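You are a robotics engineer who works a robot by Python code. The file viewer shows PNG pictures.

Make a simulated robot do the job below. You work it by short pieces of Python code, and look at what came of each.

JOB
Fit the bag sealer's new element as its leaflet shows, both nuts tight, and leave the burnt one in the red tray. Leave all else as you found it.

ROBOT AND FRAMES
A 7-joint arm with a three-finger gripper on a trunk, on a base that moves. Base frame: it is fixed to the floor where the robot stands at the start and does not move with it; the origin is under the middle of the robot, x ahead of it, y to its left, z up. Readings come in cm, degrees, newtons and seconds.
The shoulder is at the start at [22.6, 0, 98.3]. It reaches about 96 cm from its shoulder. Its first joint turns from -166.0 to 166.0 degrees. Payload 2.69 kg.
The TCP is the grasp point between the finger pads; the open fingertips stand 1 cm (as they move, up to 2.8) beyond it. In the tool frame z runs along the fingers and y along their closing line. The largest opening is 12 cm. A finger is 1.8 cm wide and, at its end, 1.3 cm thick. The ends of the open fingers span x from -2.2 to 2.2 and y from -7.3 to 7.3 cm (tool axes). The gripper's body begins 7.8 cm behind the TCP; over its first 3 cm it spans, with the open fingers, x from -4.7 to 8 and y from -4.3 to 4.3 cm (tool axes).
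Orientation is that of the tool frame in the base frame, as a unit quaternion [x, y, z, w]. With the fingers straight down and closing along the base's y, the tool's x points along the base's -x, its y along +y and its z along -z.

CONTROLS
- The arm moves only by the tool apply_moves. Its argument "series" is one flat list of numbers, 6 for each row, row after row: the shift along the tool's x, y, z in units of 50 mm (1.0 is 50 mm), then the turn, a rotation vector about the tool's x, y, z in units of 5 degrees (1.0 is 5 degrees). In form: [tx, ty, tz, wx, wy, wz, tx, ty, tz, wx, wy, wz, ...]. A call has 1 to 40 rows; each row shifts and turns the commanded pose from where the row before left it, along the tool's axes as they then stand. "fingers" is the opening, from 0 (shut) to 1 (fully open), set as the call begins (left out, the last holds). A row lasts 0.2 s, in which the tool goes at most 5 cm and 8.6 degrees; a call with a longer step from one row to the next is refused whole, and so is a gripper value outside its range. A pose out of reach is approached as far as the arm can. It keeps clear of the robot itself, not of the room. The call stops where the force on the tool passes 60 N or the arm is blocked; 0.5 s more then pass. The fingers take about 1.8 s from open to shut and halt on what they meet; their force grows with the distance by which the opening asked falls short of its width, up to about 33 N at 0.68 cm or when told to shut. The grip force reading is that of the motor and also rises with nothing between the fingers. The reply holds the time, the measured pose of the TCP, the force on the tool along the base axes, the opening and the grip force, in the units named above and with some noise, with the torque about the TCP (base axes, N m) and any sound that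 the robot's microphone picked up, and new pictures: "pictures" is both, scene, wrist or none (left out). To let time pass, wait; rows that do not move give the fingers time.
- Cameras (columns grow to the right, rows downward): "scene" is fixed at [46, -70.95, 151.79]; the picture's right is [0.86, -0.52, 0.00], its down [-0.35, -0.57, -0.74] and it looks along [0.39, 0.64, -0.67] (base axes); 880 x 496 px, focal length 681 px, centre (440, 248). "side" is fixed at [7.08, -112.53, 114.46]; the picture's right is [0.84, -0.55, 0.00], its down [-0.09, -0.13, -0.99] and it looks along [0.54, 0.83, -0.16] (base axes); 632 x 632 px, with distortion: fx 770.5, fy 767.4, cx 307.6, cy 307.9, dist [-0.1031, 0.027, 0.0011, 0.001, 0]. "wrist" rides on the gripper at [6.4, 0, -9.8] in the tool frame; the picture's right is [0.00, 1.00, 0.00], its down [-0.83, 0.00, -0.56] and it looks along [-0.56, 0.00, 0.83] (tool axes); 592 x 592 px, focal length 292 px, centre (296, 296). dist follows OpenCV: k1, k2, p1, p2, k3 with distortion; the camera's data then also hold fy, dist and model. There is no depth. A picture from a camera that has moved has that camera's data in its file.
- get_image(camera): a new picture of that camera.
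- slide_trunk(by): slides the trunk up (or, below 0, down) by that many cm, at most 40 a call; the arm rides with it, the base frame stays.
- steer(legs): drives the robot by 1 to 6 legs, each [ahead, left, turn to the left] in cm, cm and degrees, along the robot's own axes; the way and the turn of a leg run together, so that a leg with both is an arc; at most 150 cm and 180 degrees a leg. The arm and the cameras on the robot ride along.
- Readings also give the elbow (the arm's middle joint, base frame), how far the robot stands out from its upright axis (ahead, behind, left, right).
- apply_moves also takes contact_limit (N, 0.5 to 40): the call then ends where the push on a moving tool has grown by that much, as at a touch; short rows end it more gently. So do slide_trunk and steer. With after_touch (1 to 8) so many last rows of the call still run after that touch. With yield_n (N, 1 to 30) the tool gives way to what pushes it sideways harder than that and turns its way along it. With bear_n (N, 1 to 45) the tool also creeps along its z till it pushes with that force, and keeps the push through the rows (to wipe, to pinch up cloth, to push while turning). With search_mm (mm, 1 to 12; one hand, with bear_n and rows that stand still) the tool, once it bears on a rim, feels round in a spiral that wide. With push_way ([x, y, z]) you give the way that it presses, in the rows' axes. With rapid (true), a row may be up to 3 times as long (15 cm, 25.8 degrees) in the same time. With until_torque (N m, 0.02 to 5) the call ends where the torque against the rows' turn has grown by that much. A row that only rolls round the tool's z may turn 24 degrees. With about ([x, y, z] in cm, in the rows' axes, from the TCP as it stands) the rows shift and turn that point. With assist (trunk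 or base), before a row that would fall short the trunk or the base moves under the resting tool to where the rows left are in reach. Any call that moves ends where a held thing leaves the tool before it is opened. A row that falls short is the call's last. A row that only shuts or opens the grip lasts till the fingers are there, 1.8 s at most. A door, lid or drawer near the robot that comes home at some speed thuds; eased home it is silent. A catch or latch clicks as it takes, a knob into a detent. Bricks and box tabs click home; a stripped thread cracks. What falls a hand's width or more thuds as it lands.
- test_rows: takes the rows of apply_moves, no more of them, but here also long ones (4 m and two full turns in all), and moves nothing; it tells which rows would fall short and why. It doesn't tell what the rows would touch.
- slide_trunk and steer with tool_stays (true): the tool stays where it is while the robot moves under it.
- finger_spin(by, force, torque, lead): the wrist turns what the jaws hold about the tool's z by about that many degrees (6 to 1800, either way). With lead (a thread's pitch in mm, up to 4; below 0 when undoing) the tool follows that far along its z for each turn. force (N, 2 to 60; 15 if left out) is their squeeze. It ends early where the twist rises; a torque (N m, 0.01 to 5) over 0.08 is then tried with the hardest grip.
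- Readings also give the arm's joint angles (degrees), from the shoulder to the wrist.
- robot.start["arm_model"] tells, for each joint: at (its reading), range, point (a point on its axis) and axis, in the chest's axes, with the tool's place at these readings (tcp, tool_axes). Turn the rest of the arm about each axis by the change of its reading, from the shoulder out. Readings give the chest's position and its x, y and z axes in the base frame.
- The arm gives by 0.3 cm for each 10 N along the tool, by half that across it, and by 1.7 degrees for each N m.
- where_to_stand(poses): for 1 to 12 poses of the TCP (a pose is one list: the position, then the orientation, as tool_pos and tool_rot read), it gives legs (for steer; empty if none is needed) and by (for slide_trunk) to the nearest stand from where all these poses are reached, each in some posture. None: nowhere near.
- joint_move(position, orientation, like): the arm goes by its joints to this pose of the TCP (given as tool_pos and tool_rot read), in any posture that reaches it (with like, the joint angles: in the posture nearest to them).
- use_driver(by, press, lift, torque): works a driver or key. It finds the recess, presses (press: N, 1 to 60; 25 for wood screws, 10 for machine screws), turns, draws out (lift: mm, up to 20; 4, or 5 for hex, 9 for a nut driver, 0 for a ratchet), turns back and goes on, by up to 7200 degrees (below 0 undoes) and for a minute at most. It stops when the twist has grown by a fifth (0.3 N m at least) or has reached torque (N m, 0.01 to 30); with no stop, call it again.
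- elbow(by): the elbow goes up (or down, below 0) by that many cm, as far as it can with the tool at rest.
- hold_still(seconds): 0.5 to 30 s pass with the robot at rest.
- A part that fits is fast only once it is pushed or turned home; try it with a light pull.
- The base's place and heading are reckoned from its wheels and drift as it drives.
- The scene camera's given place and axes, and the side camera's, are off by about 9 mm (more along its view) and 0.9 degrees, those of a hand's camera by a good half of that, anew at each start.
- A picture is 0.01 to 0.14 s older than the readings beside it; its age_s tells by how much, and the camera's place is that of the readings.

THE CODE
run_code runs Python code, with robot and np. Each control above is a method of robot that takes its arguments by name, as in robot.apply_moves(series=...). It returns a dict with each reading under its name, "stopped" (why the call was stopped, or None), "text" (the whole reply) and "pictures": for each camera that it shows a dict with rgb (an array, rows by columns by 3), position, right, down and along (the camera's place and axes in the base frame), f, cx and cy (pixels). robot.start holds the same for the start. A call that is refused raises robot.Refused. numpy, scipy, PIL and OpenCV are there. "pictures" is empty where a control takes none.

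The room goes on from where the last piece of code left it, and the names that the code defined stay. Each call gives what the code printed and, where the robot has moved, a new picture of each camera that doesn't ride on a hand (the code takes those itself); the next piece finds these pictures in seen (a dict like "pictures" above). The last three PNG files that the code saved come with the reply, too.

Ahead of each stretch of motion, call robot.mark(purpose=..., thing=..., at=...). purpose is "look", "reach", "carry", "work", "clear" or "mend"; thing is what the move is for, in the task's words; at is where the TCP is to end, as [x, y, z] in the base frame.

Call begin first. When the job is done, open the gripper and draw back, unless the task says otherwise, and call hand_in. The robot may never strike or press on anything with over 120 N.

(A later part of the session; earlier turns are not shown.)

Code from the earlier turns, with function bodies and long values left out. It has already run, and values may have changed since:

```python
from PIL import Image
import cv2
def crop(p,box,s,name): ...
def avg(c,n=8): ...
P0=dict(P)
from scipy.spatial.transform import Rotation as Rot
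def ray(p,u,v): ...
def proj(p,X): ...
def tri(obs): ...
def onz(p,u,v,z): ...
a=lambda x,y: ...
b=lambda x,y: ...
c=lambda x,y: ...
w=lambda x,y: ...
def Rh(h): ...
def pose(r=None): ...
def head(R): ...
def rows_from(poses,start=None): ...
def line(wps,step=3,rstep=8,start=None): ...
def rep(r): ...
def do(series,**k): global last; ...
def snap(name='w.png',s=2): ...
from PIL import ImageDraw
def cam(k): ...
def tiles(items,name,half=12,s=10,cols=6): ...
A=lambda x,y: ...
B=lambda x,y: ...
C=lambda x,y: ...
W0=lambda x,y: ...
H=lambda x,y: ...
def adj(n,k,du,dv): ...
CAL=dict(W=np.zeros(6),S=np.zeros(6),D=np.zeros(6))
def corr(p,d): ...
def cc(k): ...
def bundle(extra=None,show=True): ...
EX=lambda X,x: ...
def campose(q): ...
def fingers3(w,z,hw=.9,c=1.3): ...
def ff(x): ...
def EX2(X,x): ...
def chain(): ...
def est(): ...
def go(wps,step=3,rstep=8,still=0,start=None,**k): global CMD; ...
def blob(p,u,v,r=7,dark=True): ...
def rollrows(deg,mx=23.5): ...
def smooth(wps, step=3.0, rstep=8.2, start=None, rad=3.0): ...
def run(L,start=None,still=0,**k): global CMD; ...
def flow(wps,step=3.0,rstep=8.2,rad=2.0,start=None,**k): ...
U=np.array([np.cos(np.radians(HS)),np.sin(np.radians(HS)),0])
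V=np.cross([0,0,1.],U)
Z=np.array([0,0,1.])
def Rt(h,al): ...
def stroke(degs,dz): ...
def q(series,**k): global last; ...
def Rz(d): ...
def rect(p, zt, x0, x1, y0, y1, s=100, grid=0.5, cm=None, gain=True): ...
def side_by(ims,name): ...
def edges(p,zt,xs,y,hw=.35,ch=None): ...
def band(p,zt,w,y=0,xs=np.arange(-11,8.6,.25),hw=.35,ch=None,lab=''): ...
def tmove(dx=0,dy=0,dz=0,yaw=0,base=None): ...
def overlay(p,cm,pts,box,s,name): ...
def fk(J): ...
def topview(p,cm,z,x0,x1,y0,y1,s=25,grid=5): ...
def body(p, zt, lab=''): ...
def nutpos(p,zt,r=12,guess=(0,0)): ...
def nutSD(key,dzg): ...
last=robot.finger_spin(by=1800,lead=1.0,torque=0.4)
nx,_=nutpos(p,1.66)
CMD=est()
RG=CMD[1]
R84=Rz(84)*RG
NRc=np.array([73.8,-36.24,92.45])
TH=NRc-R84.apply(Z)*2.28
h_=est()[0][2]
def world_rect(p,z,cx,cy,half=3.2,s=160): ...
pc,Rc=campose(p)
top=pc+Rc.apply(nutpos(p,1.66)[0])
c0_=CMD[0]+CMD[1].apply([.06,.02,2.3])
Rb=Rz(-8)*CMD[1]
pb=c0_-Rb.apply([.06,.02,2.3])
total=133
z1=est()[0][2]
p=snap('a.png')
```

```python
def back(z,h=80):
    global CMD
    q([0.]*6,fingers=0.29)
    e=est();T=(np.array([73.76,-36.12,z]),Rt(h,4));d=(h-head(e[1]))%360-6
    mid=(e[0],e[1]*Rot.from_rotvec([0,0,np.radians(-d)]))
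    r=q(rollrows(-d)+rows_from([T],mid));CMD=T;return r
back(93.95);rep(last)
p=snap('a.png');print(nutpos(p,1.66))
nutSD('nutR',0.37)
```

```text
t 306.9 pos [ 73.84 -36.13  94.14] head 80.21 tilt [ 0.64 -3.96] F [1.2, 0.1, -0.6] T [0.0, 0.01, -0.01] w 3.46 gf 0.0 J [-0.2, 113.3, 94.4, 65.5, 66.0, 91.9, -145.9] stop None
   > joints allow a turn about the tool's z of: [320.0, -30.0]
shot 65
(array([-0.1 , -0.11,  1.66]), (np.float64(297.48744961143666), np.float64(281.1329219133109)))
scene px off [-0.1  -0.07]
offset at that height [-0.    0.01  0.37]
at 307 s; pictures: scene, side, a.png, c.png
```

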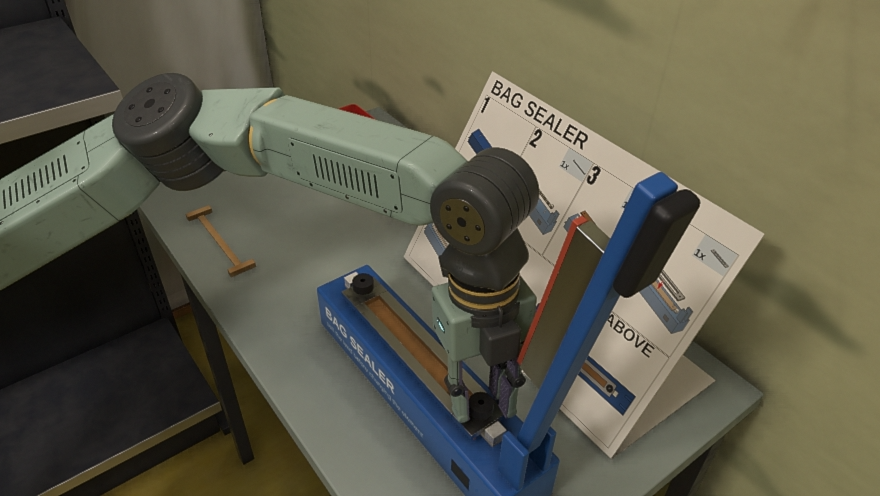

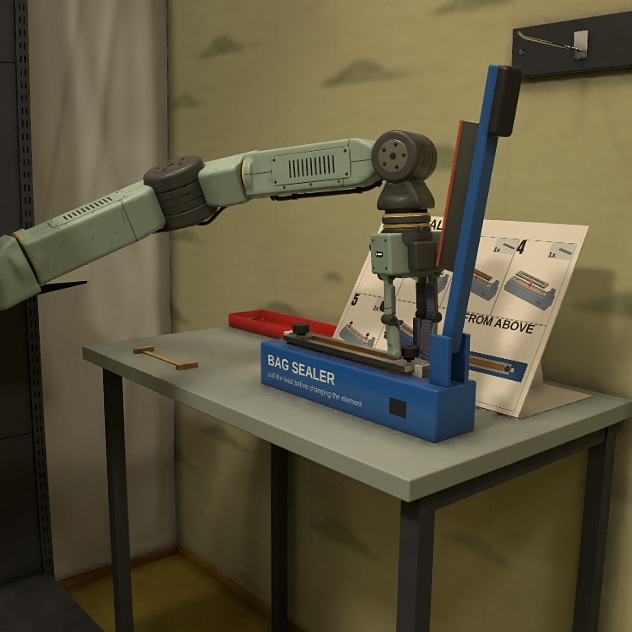

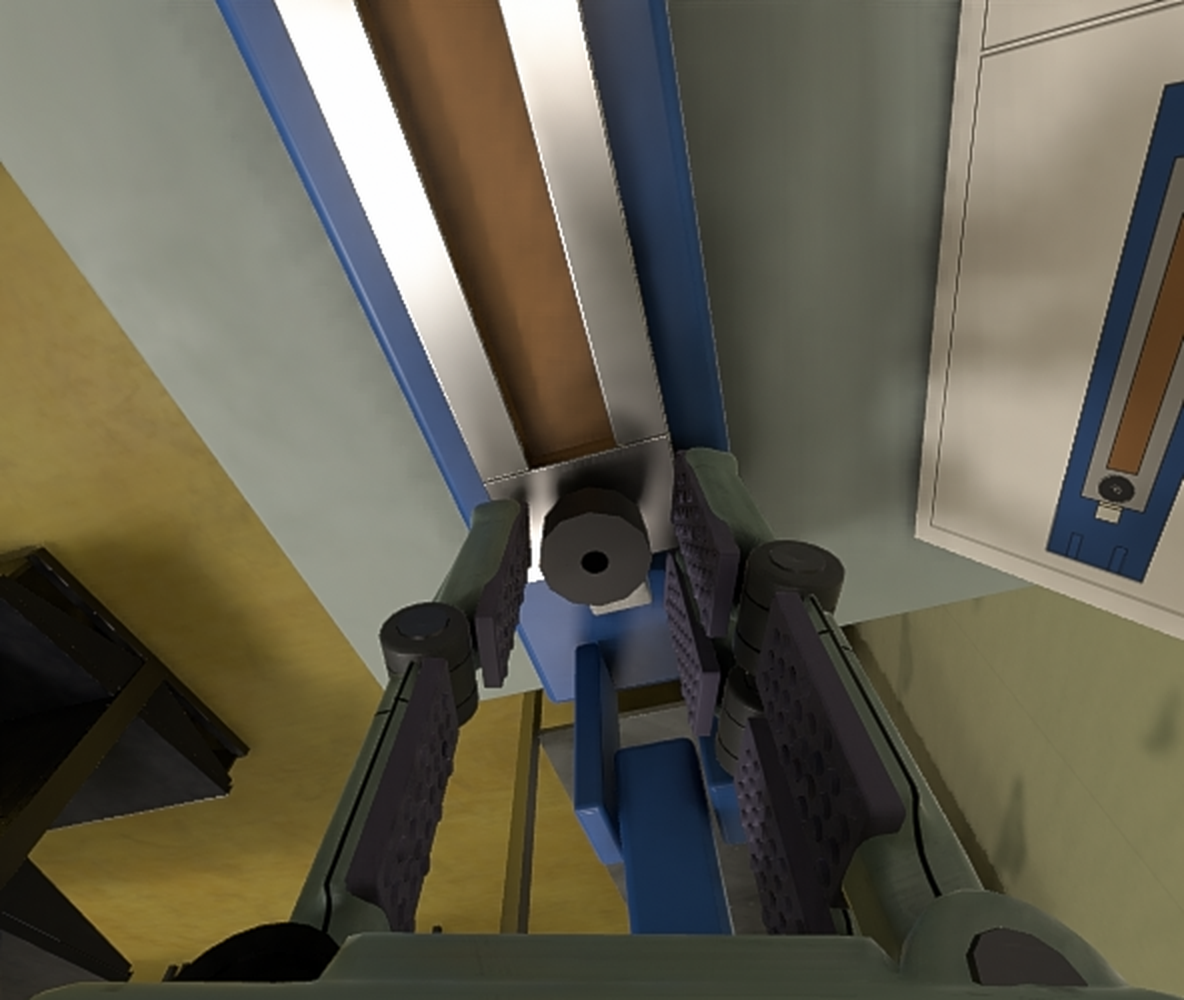

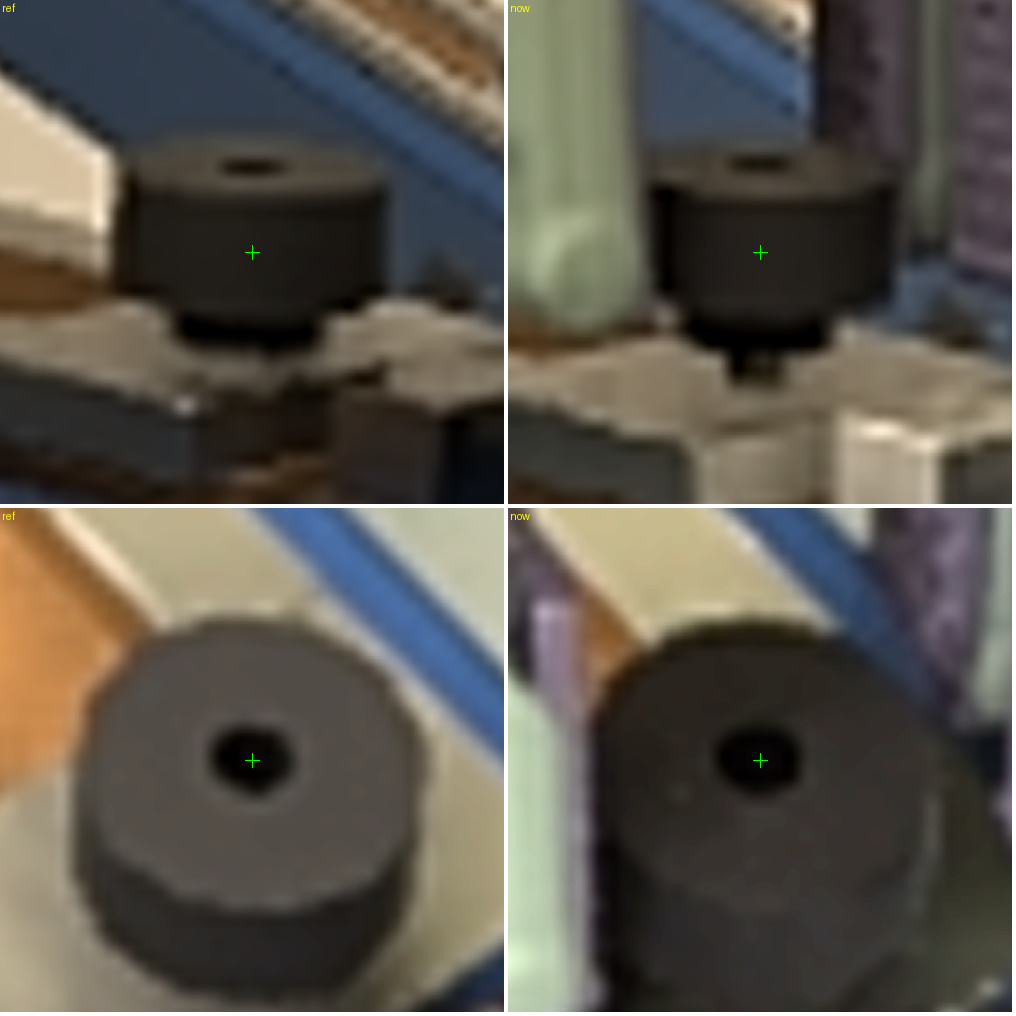

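```python
q([-.05/5,-.12/5,.05/5,0,0,0]+[0.]*12,fingers=0.185)
for i in range(9):
    if i:
        q([0.]*6,fingers=0.29)
        r=q(stroke([-22]*6,0.0))
        if r['stopped']: break
        pw=avg('wrist',2);nx,_=nutpos(pw,1.66);h_=est()[0][2];zw=93.65+0.4*(1-total/1420)
        dx,dy,dz=nx[0]+.04-(h_-zw)*.59,nx[1]-.03,h_-zw
        print('   off',nx[:2],'z %.2f want %.2f'%(h_,zw),'tilt',np.degrees(pose()[1].as_matrix()[:2,2]))
        if np.hypot(dx,dy)>.15 or abs(dz)>.2: q([dx/5*.7,dy/5*.7,dz/5*.7,0,0,0]+[0.]*12,fingers=0.185)
        else: q([0.]*6,fingers=0.185)
    h0=head(pose()[1])
    r=q(stroke([22]*6,0.037),until_torque=0.2)
    total+=(h0-head(pose()[1]))%360
    print(round(total),r['tool_pos'],'head %.1f'%head(pose()[1]),'F',r['force'],'T',r['torque'],'gf',r['finger_force'],r['time_s'])
    if r['stopped']: break
p=snap('a.png');print(nutpos(p,1.66))
nutSD('nutR',0.03)
```

```text
265 [73.74, -36.13, 93.8] head 308.1 F [1.8, 3.0, 0.4] T [0.03, -0.01, 0.0] gf 15.7 309.8
   off [0.05 0.01] z 94.05 want 93.98 tilt [ 0.37 -4.18]
397 [73.67, -36.15, 93.93] head 307.7 F [0.5, 2.5, 0.0] T [0.01, 0.07, 0.01] gf 16.2 314.8
   off [-0.12  0.01] z 93.86 want 93.94 tilt [ 0.77 -4.29]
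529 [73.64, -36.14, 93.91] head 307.9 F [-0.9, 4.2, 0.3] T [0.1, 0.06, 0.01] gf 15.4 319.7
   off [-0.11 -0.06] z 93.81 want 93.90 tilt [ 0.64 -3.96]
661 [73.69, -36.08, 93.71] head 308.1 F [0.9, 2.7, 0.1] T [0.04, 0.04, 0.04] gf 15.7 324.9
   off [-0.08  0.04] z 93.76 want 93.86 tilt [ 0.62 -4.12]
793 [73.78, -36.15, 93.59] head 307.9 F [-1.9, 1.7, -0.4] T [0.03, 0.12, 0.03] gf 15.4 329.8
   off [-0.11  0.02] z 93.62 want 93.83 tilt [ 0.56 -3.87]
926 [73.61, -36.17, 93.68] head 308.0 F [0.5, 3.0, 0.7] T [0.03, 0.0, 0.0] gf 12.8 335.1
   off [-0.05  0.  ] z 93.79 want 93.79 tilt [ 0.54 -4.03]
1058 [73.7, -36.18, 93.84] head 308.1 F [2.2, 2.7, 2.4] T [0.08, -0.08, 0.04] gf 16.4 340.3
   off [-0.06  0.04] z 93.73 want 93.75 tilt [ 0.7 -4.2]
1189 [73.69, -36.01, 93.69] head 308.2 F [0.9, 3.0, 0.3] T [0.01, 0.09, 0.04] gf 14.5 345.3
   off [-0.12  0.05] z 93.80 want 93.72 tilt [ 0.62 -4.12]
1321 [73.66, -36.06, 93.72] head 308.2 F [1.1, -0.9, 3.2] T [-0.04, 0.11, 0.02] gf 16.3 350.9
shot 66
(array([ 0.01, -0.09,  1.66]), (np.float64(297.8132861196131), np.float64(279.23510422019166)))
scene px off [-1.54  1.32]
offset at that height [-0.23 -0.06  0.03]
at 351 s; pictures: scene, side, a.png, c.png
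```

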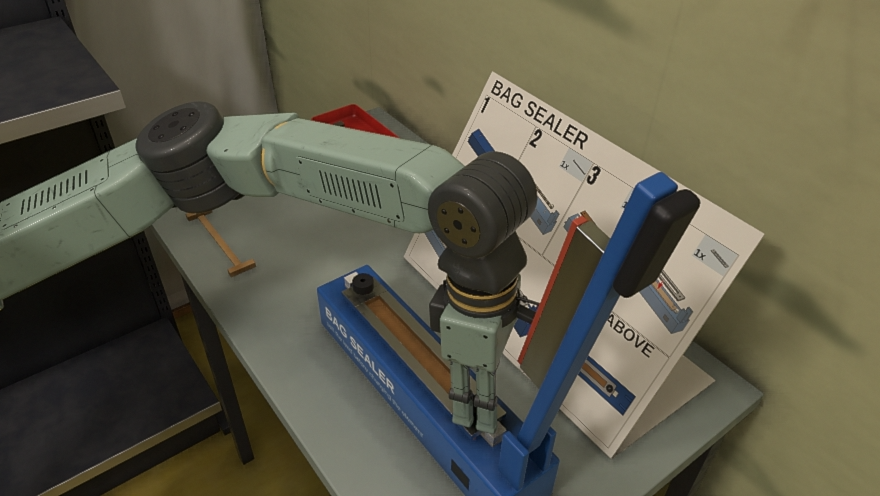

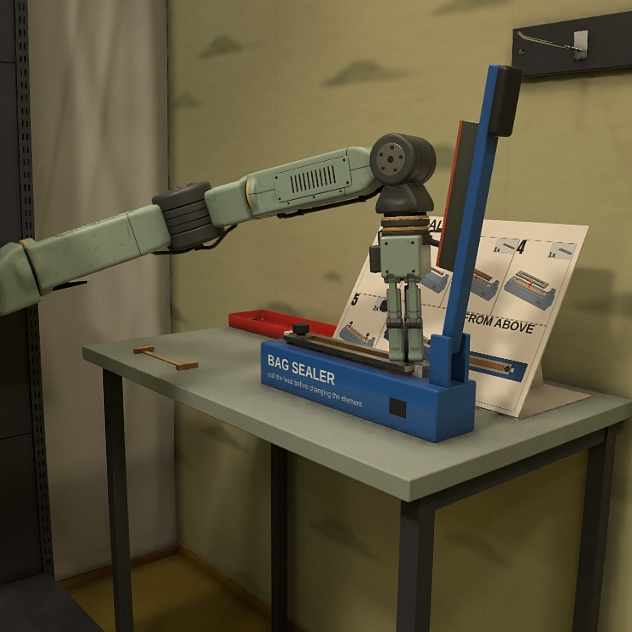

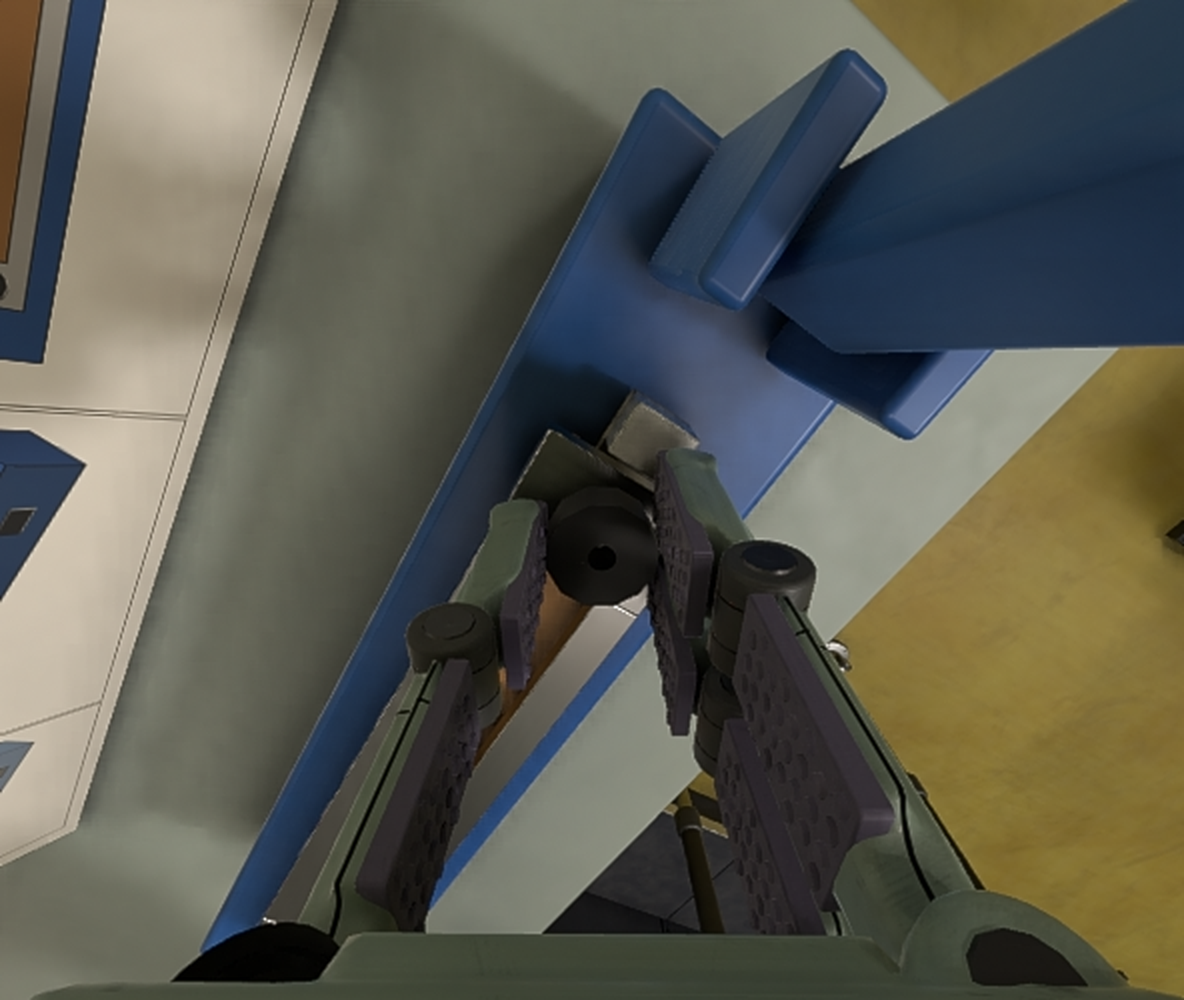

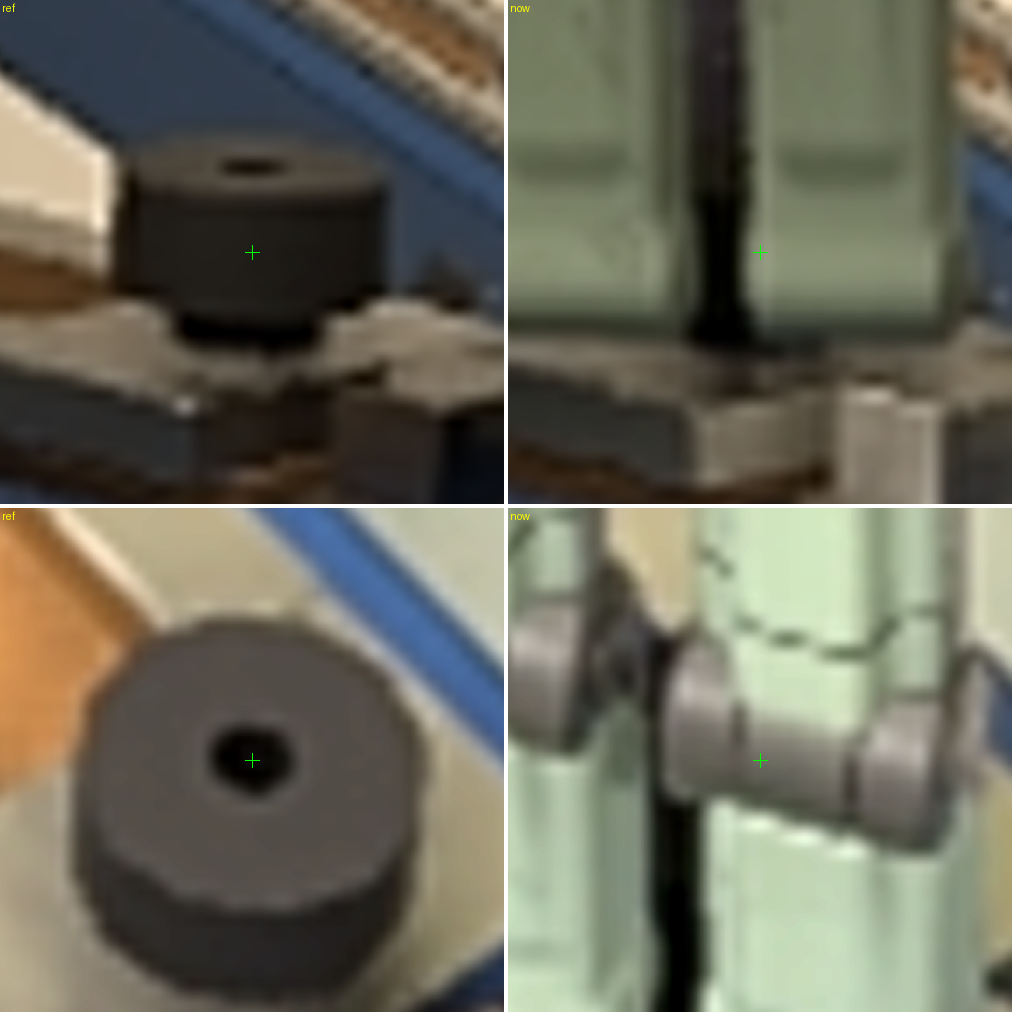

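```python
q([0.]*6,fingers=0.29)
q(stroke([-22]*6,0.0))
p=snap('b.png');print(nutpos(p,1.66));nutSD('nutR',0.03)
do([0.]*6,fingers=0.0)
h0=head(pose()[1])
r=do(stroke([8]*5+[4]*23,0.035),until_torque=0.3)
total+=(h0-head(pose()[1]))%360;print(total)
p=snap('a.png');print(nutpos(p,1.66))
```

```text
shot 67
(array([-0.13,  0.01,  1.66]), (np.float64(299.95976128272116), np.float64(281.79721838020595)))
scene px off [-0.13 -0.17]
offset at that height [-0.    0.02  0.03]
t 354.0 pos [ 73.62 -36.18  93.47] head 80.06 tilt [ 0.47 -3.94] F [-2.4, 0.2, -0.2] T [-0.01, 0.01, -0.05] w 2.6 gf 27.3 J [-0.5, 111.9, 92.7, 66.2, 67.8, 92.5, -146.5] stop None
   > mean force: [-0.8, 0.49, 0.13]
   > joints allow a turn about the tool's z of: [320.0, -30.0]
t 361.1 pos [ 73.79 -36.11  93.58] head 316.38 tilt [ 0.59 -4.06] F [0.5, 1.6, -0.5] T [-0.08, 0.0, -0.15] w 2.63 gf 32.8 J [-0.5, 106.4, 84.4, 66.3, 76.0, 97.5, -24.5] stop stopped in row 27: the torque grew by the amount asked; the commanded pose is now the measured one
   > joints allow a turn about the tool's z of: [190.0, -150.0]
   > stopped in row 27: the torque grew by the amount asked; the commanded pose is now the measured one
1444.7988860736907
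shot 68
(array([-0.06,  0.1 ,  1.66]), (np.float64(301.98175824175826), np.float64(280.5276923076923)))
at 361 s; pictures: scene, side, b.png, c.png, a.png
```

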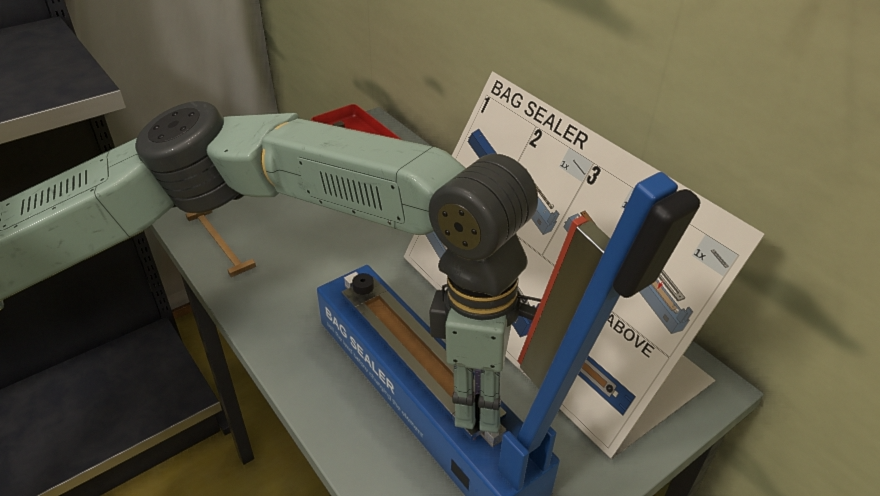

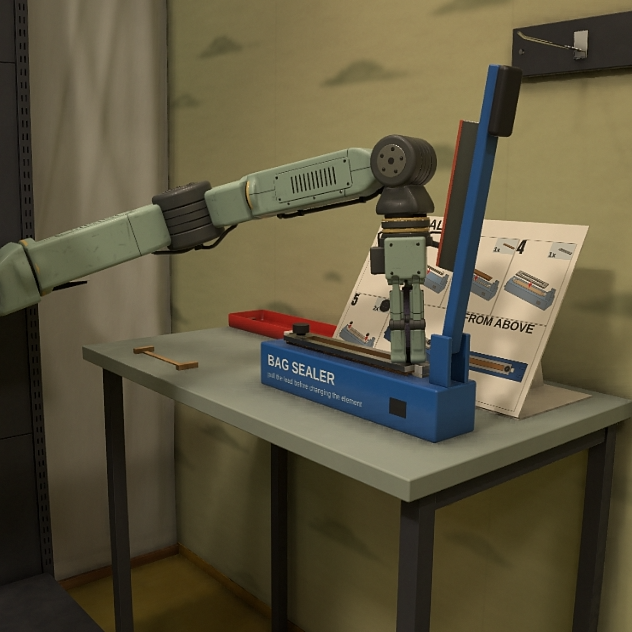

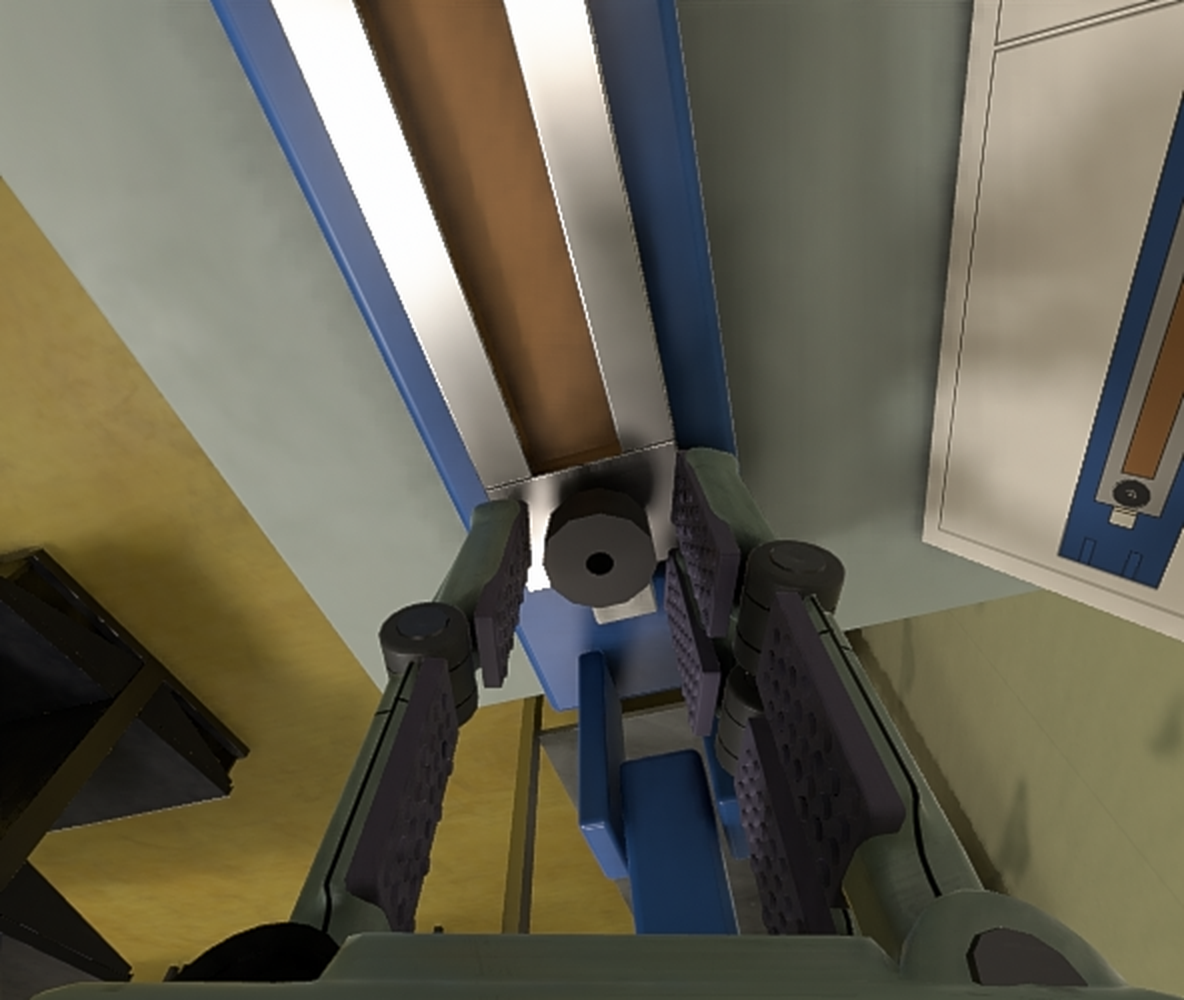

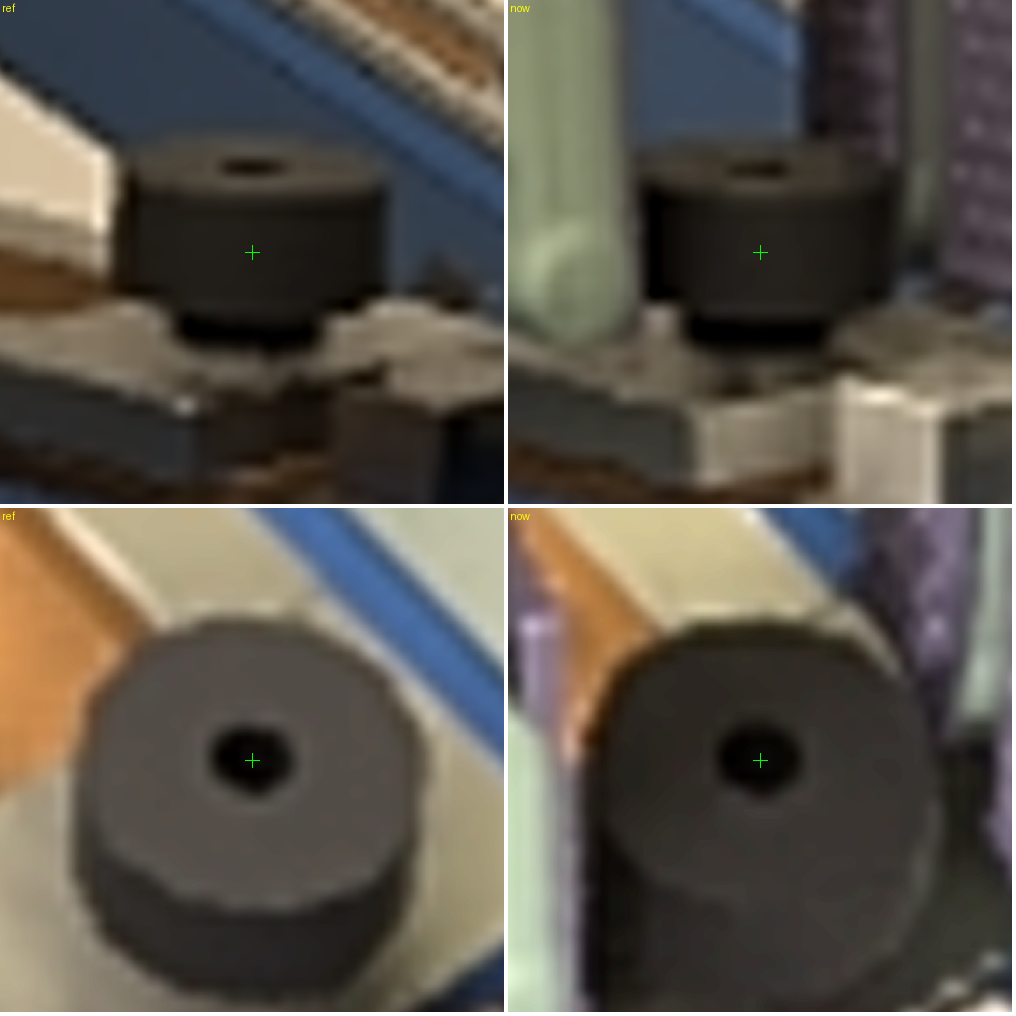

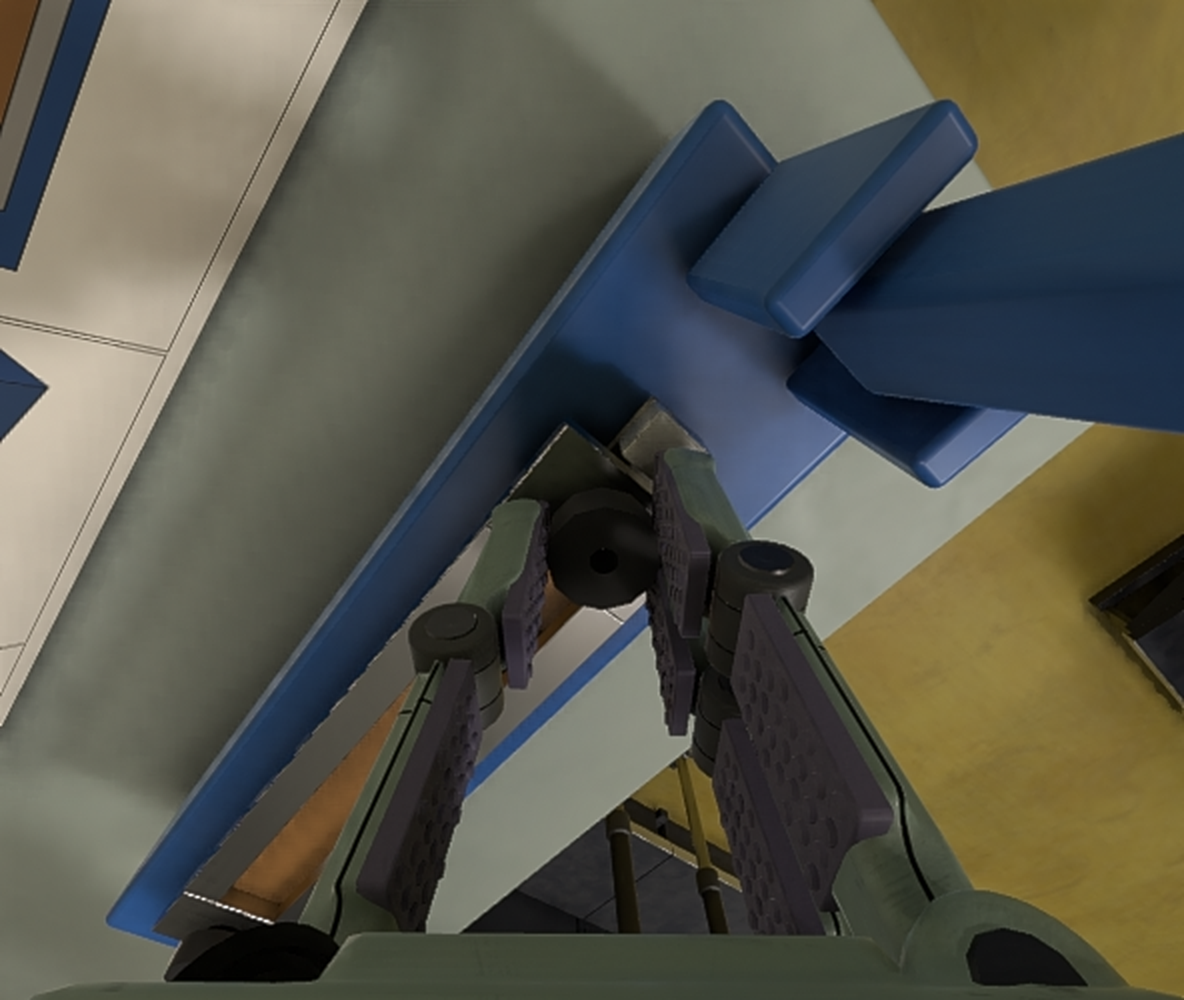

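```python
h0=head(pose()[1])
r=do(stroke([1.]*11,0.0),until_torque=0.55)
print((h0-head(pose()[1])))
p2=snap('a.png')
side_by([rect(p,1.66,-2,2,-2,2,150),rect(p2,1.66,-2,2,-2,2,150)],'b.png')
```

```text
t 364.5 pos [ 73.82 -36.15  93.57] head 306.42 tilt [ 0.34 -3.89] F [0.0, 0.4, -0.4] T [0.01, 0.01, 0.37] w 2.61 gf 33.0 J [-0.2, 106.0, 84.0, 65.8, 76.4, 98.1, -14.3] stop None
   > joints allow a turn about the tool's z of: [180.0, -160.0]
9.966955905232055
shot 69
at 364 s; pictures: scene, side, a.png, b.png
```

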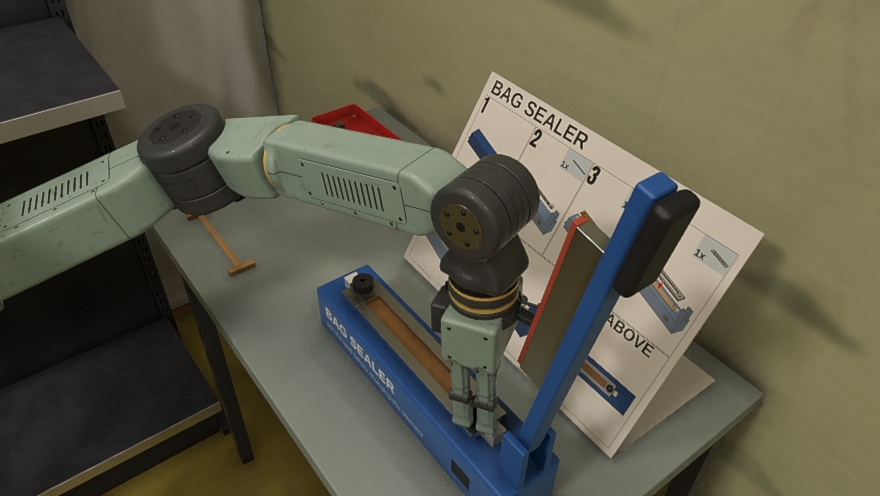

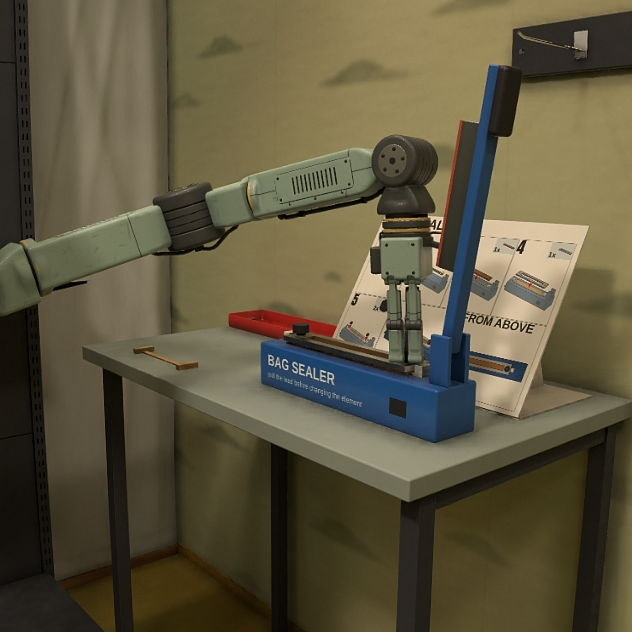

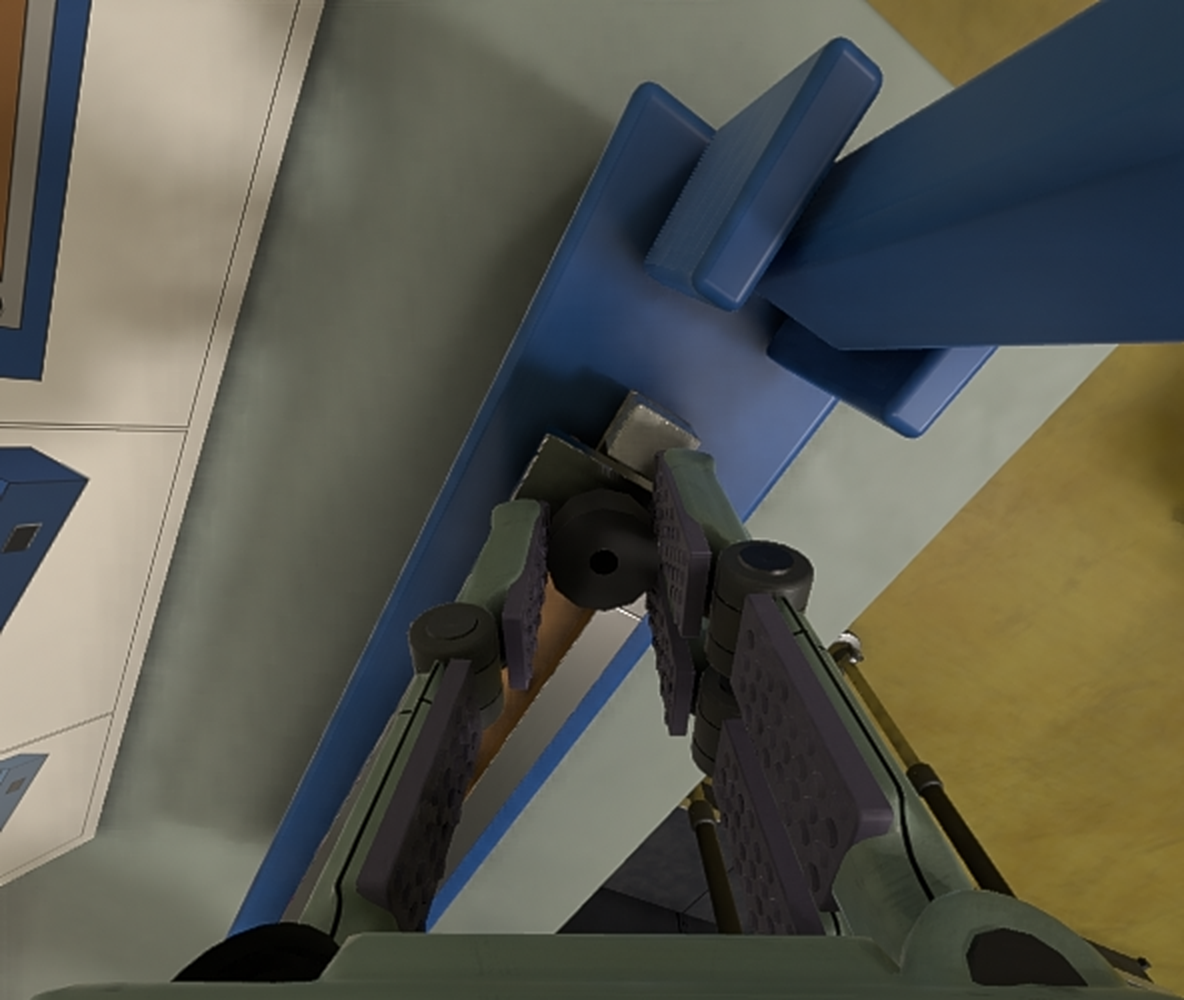

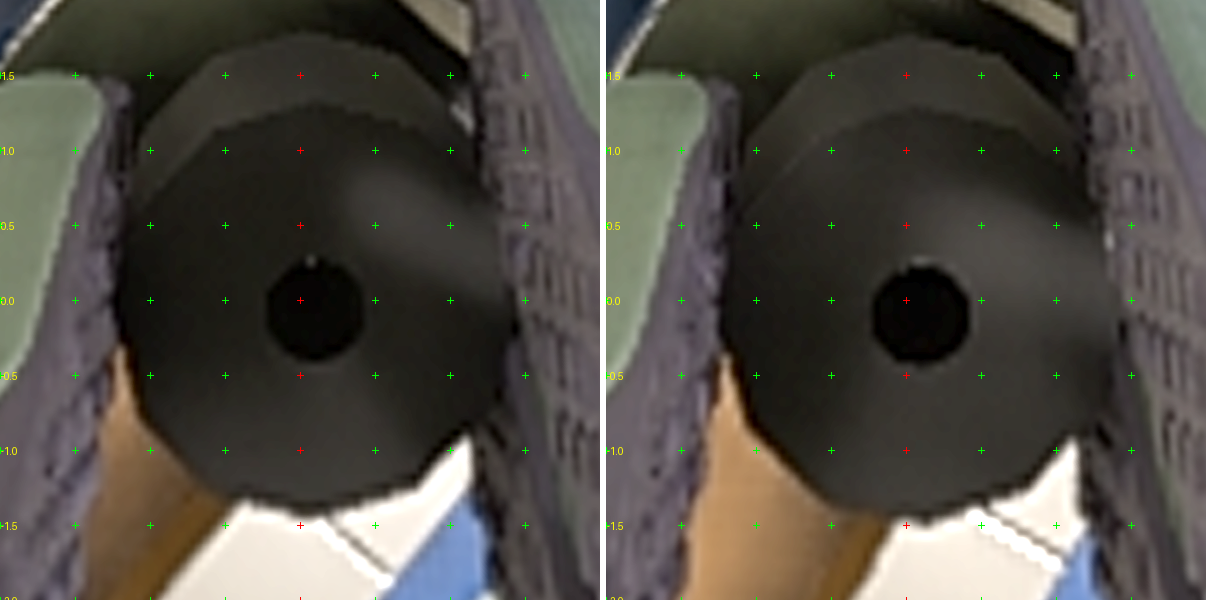

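```python
robot.mark(purpose='clear',thing='right nut',at=[58,-18,103])
r=do([0.]*6,fingers=0.33)
CMD=est()
print(CMD[0])
r=flow([(CMD[0]+np.array([0,0,2.6])-U*.6,CMD[1]),(CMD[0]+np.array([0,0,5])-U*5,CMD[1]),(np.array([58.,-18,103]),Rh(300))])
```

```text
t 365.0 pos [ 73.82 -36.14  93.57] head 306.00 tilt [ 0.79 -4.  ] F [0.0, 0.0, 0.1] T [0.0, 0.02, 0.0] w 3.94 gf 0.1 J [-0.6, 106.0, 83.9, 66.4, 76.6, 97.7, -14.1] stop None
   > mean force: [0.07, -0.45, -0.17]
   > joints allow a turn about the tool's z of: [180.0, -160.0]
[ 73.85 -36.1   93.53]
t 367.8 pos [ 57.89 -17.95 103.02] head 299.49 tilt [-0.06 -0.1 ] F [0.2, -0.8, 0.0] T [-0.03, -0.01, 0.02] w 3.94 gf 0.2 J [-33.9, 113.2, 62.4, 107.1, 58.5, 106.8, -23.3] stop None
   > joints allow a turn about the tool's z of: [200.0, -150.0]
   cam [ 58.18 -17.94 103.05] 299.84 [0.03 0.01] cmd [ 58. -18. 103.]
at 368 s; pictures: scene, side
```

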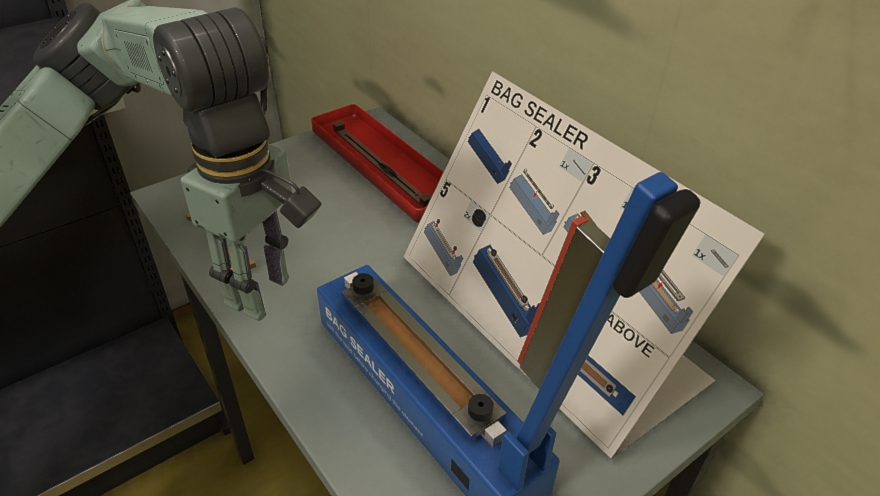

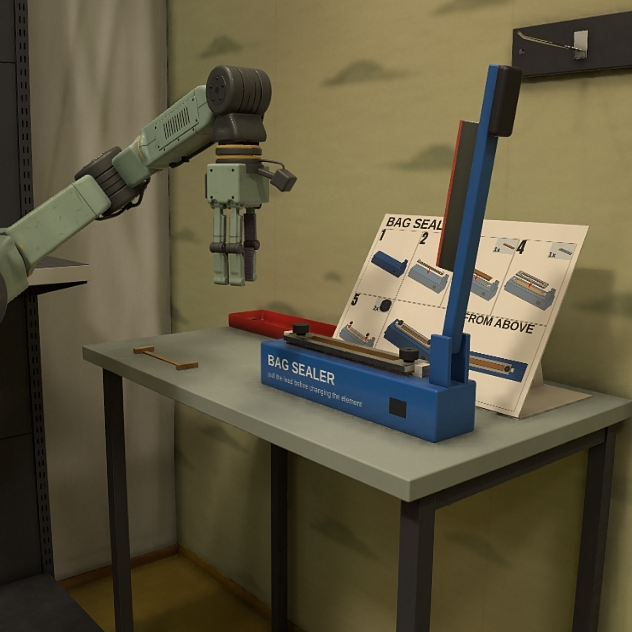

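```python
from PIL import Image
import numpy as np
def avgimg(cam,n=8):
    a=[robot.get_image(camera=cam)['pictures'][cam]['rgb'].astype(float) for _ in range(n)]
    return np.clip(np.mean(a,0),0,255).astype(np.uint8)
sd=avgimg('side'); sc=avgimg('scene')
def cr(a,box,s):
    im=Image.fromarray(np.asarray(a).astype(np.uint8)).crop(box)
    return im.resize((int(im.width*s),int(im.height*s)),Image.BICUBIC)
b=(110,295,490,450)
A=cr(P0['side']['rgb'],b,3.5);B=cr(sd,b,3.5)
im=Image.new('RGB',(A.width,A.height*2));im.paste(A,(0,0));im.paste(B,(0,A.height));im.save('f1.png')
b=(290,90,570,496)
A=cr(P0['scene']['rgb'],b,2.5);B=cr(sc,b,2.5)
im=Image.new('RGB',(A.width*2,A.height));im.paste(A,(0,0));im.paste(B,(A.width,0));im.save('f2.png')
b=(275,312,440,390)
A=cr(P0['side']['rgb'],b,8);B=cr(sd,b,8)
im=Image.new('RGB',(A.width,A.height*2));im.paste(A,(0,0));im.paste(B,(0,A.height));im.save('f3.png')
```

```text
at 368 s; pictures: f1.png, f2.png, f3.png
```

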